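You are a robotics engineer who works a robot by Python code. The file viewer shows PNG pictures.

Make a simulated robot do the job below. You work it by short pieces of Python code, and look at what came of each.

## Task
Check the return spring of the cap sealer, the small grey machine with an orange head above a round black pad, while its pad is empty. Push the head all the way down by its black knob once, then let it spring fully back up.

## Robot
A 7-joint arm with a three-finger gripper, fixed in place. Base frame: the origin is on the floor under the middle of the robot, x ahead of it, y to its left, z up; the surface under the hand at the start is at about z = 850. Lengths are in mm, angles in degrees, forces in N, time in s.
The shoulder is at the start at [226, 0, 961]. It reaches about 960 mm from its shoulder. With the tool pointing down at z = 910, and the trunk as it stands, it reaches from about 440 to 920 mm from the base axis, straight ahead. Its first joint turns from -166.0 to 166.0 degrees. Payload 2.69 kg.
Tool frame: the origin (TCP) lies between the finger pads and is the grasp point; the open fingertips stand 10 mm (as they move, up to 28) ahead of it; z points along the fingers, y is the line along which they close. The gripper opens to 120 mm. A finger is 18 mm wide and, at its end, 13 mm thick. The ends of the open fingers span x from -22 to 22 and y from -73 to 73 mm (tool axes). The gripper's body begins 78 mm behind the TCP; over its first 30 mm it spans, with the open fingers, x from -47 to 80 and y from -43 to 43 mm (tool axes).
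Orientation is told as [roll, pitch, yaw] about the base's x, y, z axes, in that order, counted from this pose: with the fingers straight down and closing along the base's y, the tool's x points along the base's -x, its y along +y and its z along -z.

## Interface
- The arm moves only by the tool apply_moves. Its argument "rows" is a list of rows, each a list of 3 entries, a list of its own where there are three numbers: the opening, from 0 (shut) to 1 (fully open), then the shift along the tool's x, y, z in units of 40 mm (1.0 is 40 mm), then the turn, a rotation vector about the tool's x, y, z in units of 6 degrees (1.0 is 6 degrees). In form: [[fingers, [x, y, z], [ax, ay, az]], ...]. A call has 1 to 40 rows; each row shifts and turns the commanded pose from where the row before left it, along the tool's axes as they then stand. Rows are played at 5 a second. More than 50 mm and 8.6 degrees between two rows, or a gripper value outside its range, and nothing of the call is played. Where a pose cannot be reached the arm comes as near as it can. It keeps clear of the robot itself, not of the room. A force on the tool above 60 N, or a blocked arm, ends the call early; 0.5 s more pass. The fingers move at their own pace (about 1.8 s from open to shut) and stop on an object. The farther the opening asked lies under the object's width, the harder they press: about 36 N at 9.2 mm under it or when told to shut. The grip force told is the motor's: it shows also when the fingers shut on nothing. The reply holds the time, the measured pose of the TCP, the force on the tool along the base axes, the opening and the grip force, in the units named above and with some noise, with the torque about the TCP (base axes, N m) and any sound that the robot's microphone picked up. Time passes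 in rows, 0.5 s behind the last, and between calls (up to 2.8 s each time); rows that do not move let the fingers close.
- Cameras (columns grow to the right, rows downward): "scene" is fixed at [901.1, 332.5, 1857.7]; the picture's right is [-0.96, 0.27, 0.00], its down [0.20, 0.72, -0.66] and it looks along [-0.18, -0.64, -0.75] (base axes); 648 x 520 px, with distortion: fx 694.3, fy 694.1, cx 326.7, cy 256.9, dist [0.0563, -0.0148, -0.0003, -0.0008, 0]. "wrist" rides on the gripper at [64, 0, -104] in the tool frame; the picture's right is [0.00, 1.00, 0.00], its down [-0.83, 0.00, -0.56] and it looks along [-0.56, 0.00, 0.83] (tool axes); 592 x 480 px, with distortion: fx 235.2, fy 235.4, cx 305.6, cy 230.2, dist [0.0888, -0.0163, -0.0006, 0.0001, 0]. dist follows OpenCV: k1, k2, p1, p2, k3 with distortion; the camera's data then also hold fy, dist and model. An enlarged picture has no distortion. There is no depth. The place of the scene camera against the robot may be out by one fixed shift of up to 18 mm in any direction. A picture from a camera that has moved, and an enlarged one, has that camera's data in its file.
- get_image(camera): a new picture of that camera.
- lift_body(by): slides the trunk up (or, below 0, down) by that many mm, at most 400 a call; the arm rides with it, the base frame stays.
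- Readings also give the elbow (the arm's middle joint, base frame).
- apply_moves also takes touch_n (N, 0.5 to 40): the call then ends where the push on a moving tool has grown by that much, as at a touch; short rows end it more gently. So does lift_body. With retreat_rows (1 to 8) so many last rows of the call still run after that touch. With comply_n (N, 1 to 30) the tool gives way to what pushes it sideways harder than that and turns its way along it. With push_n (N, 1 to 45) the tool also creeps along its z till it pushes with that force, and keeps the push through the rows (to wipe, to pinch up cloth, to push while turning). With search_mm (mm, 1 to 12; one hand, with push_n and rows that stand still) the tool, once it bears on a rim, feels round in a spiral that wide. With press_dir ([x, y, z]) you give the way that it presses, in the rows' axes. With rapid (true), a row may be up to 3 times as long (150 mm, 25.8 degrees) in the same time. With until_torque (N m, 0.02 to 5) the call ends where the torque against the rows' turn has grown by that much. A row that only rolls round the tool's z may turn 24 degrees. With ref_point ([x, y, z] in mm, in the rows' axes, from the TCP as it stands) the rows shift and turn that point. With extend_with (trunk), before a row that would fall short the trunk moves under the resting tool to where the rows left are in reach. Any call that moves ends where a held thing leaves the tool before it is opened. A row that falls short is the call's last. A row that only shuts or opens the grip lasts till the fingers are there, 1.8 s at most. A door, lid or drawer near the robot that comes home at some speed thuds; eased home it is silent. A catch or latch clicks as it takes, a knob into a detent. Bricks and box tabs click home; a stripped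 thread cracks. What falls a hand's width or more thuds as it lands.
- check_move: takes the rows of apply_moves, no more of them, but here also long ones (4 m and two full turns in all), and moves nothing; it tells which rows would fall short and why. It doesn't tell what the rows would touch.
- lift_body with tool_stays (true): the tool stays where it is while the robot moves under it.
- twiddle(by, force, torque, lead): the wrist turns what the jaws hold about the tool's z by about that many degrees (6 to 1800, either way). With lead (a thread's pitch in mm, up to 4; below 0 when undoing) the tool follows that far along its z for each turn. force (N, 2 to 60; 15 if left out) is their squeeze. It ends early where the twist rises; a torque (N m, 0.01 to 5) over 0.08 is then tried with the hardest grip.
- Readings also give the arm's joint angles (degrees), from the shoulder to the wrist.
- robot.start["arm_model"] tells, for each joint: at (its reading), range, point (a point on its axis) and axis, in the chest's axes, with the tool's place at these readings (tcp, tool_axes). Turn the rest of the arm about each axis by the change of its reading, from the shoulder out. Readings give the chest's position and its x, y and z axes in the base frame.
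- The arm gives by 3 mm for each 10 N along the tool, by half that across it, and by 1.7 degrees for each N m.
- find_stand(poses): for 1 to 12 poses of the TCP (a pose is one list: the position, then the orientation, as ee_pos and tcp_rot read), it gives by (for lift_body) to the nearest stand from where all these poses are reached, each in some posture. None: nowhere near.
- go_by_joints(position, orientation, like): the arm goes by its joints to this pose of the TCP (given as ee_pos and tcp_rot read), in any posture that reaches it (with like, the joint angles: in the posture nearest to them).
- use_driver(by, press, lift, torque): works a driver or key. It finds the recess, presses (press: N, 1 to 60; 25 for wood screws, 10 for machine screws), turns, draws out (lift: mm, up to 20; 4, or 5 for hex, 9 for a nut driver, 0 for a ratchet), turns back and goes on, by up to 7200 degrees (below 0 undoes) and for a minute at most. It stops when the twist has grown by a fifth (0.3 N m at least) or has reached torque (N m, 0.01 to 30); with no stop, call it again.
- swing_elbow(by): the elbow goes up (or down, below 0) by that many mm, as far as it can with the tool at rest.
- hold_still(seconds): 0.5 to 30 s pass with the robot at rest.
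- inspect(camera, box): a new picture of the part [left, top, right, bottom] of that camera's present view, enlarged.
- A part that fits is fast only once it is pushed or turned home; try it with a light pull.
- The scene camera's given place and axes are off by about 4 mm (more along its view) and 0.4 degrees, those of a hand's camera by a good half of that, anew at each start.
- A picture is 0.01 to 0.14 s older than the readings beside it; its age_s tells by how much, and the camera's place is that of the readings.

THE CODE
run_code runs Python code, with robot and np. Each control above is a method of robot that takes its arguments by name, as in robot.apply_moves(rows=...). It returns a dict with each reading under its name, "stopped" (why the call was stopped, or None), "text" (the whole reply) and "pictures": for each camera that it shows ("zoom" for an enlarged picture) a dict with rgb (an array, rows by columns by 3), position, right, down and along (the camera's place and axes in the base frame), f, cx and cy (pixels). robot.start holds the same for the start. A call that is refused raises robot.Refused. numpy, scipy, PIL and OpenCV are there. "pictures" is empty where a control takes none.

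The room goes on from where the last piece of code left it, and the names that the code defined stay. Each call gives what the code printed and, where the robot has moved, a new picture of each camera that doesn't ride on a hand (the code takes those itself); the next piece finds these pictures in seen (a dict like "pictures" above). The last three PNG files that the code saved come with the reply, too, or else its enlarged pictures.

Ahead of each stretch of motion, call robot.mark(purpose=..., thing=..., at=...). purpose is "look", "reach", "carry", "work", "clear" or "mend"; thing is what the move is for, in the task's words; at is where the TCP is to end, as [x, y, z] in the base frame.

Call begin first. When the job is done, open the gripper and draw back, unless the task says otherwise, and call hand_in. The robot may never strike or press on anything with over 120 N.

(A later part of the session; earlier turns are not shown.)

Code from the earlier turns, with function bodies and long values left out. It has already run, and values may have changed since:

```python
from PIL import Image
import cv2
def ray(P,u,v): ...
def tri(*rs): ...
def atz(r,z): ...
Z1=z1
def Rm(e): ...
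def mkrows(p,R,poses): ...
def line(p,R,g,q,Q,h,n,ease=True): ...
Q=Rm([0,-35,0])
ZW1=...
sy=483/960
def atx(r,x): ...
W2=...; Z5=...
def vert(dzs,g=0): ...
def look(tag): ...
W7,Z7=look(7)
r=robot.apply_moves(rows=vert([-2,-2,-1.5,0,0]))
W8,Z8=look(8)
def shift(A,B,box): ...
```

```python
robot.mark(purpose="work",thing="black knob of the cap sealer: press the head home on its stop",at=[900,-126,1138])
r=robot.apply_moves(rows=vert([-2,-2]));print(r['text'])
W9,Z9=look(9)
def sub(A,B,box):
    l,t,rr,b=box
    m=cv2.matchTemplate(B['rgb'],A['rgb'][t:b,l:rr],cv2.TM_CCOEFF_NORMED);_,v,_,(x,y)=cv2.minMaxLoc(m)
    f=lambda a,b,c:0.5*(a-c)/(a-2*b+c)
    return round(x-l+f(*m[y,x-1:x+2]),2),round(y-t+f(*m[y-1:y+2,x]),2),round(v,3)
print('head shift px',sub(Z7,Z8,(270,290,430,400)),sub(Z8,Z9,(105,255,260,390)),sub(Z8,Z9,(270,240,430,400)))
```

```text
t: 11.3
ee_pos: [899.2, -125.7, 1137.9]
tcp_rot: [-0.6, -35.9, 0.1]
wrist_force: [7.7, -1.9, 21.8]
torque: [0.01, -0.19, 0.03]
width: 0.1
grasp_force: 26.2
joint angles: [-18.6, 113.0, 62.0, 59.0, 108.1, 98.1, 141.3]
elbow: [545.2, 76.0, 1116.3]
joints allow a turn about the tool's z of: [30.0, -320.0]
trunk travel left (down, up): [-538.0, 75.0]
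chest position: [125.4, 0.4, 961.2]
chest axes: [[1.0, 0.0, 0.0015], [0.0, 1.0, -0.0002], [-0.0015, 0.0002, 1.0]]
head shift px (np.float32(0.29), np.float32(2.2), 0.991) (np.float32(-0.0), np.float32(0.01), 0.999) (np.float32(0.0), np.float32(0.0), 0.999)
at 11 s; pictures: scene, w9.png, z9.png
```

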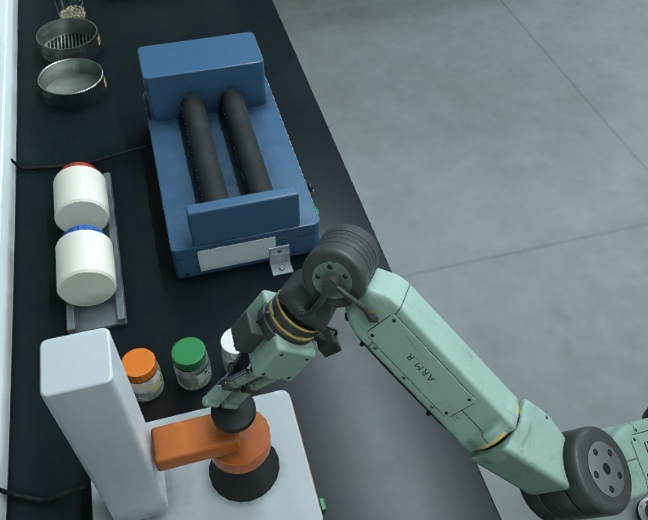

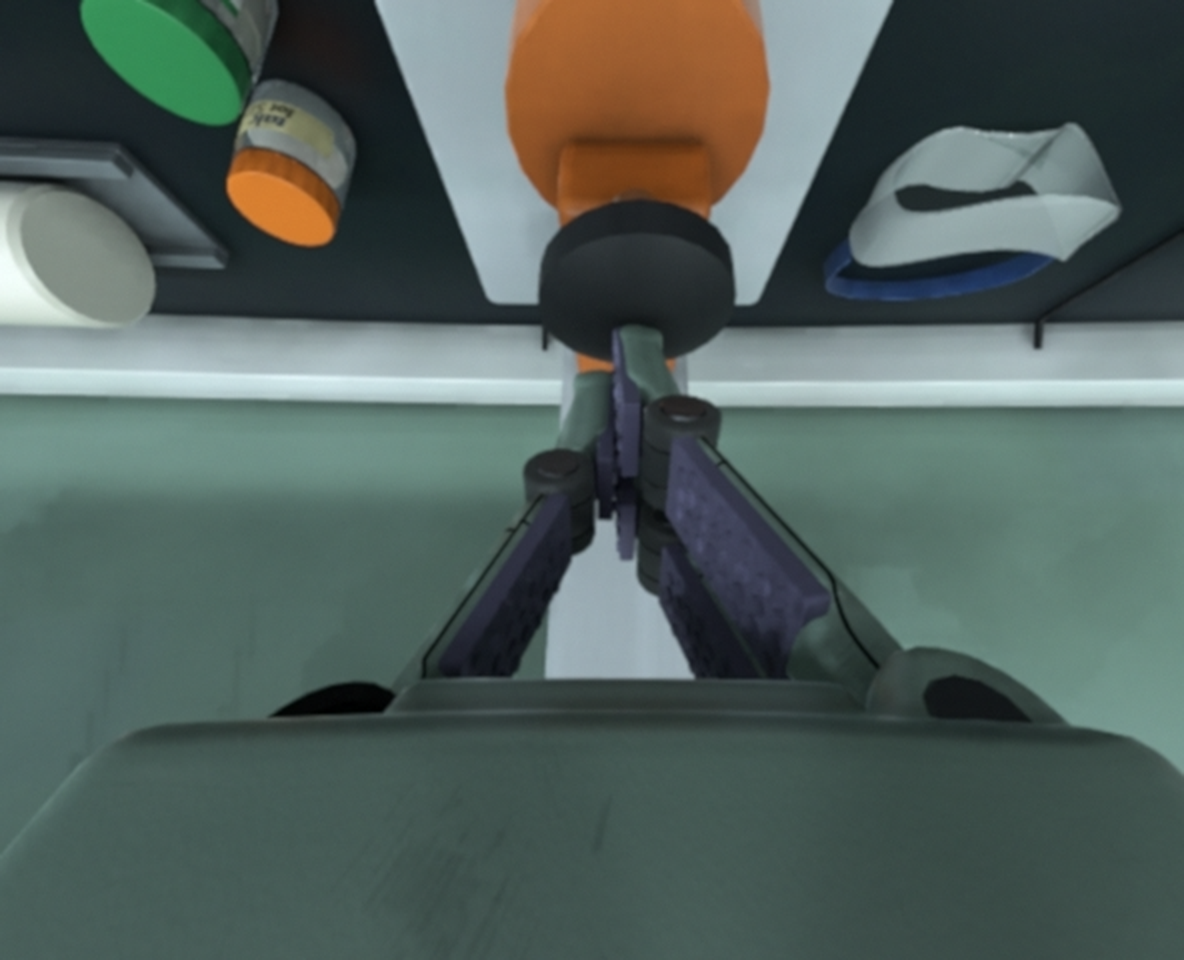

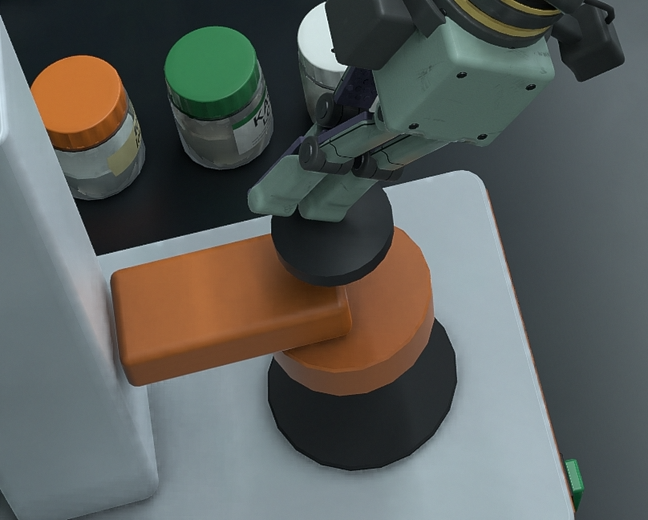

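```python
Pc=np.array([900,-126,1131.5])
poses=[(0,Pc+[0,0,d],Q) for d in (6,18,32,46,60,73,84)]
poses+=[(g,np.array(p,float),Q) for g,p in ((0.1,[892,-125,1222]),(0.3,[873,-123,1225]),(0.5,[848,-120,1225]),(0.7,[820,-117,1223]),(0.9,[795,-114,1220]),(1,[777,-112,1217]),(1,[766,-111,1215]),(1,[762,-110,1214]))]
rows=mkrows(Pc,Q,poses)
c=robot.check_move(rows=rows)['text'];print(c)
if c.startswith('every'):
    robot.mark(purpose="clear",thing="black knob of the cap sealer: let the head spring back up",at=[762,-110,1214])
    r=robot.apply_moves(rows=rows);print(r['text'])
    W10,Z10=look(10)
    Z11=robot.inspect(camera="scene",box=[180,350,300,446])['pictures']['zoom']
    print('head vs start px',sub(Z1,Z11,(100,220,490,510)))
    Image.fromarray(np.hstack([Z1['rgb'],Z11['rgb']])).save('cmp.png')
```

```text
every row is in reach
t: 14.7
ee_pos: [761.6, -109.3, 1208.5]
tcp_rot: [-0.2, -35.0, 0.4]
wrist_force: [0.2, 0.5, -0.2]
torque: [0.0, 0.04, 0.03]
width: 120.0
grasp_force: 0.0
joint angles: [-28.8, 118.4, 49.5, 77.5, 98.8, 113.0, 129.8]
elbow: [505.8, 122.3, 1150.8]
joints allow a turn about the tool's z of: [40.0, -300.0]
trunk travel left (down, up): [-538.0, 75.0]
chest position: [126.4, 0.1, 960.9]
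chest axes: [[1.0, 0.0, 0.0], [0.0, 1.0, 0.0], [0.0, 0.0, 1.0]]
head vs start px (np.float32(0.04), np.float32(0.01), 0.997)
at 15 s; pictures: scene, w10.png, z10.png, cmp.png
```

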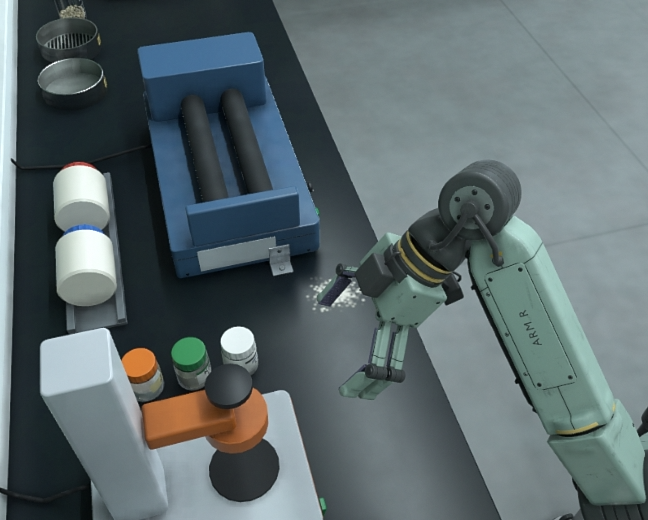

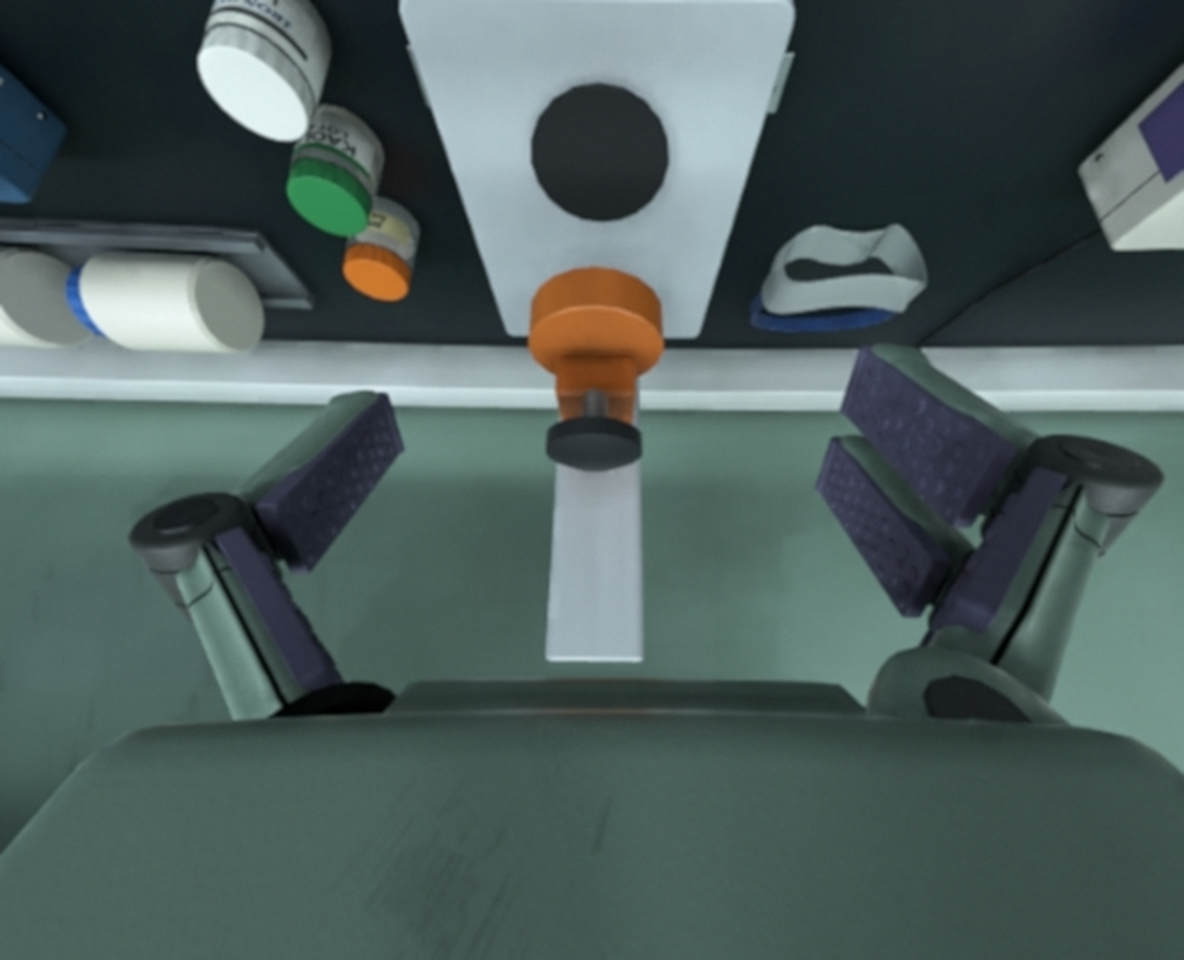

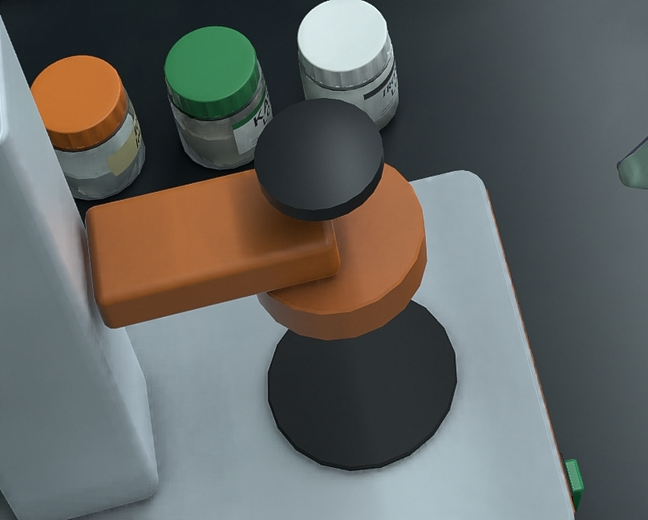

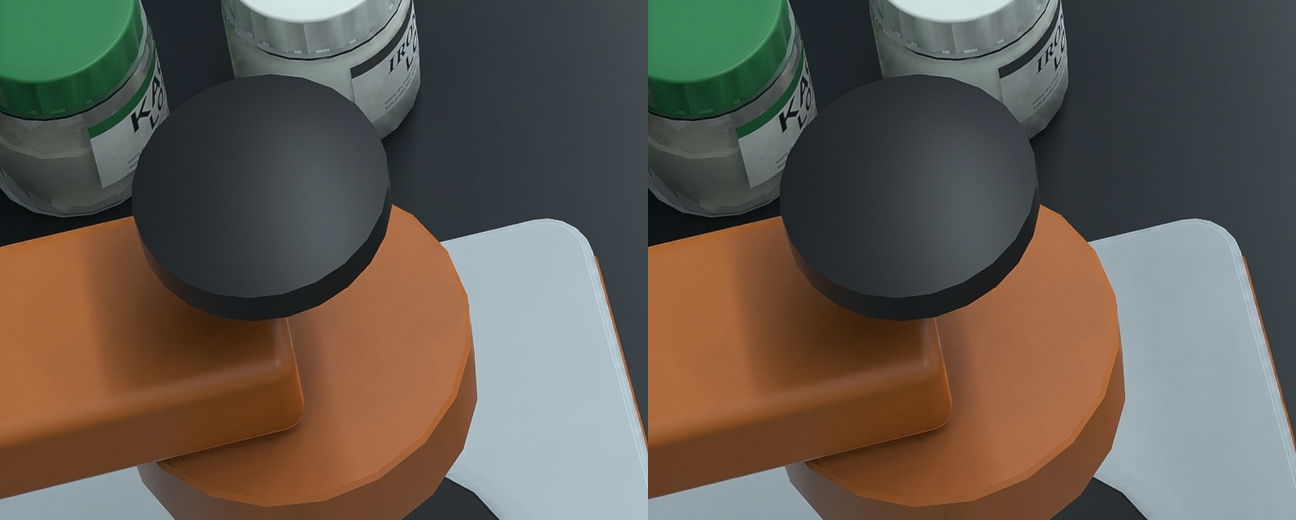

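Request:
hand_in()

```text
Handed in.
```

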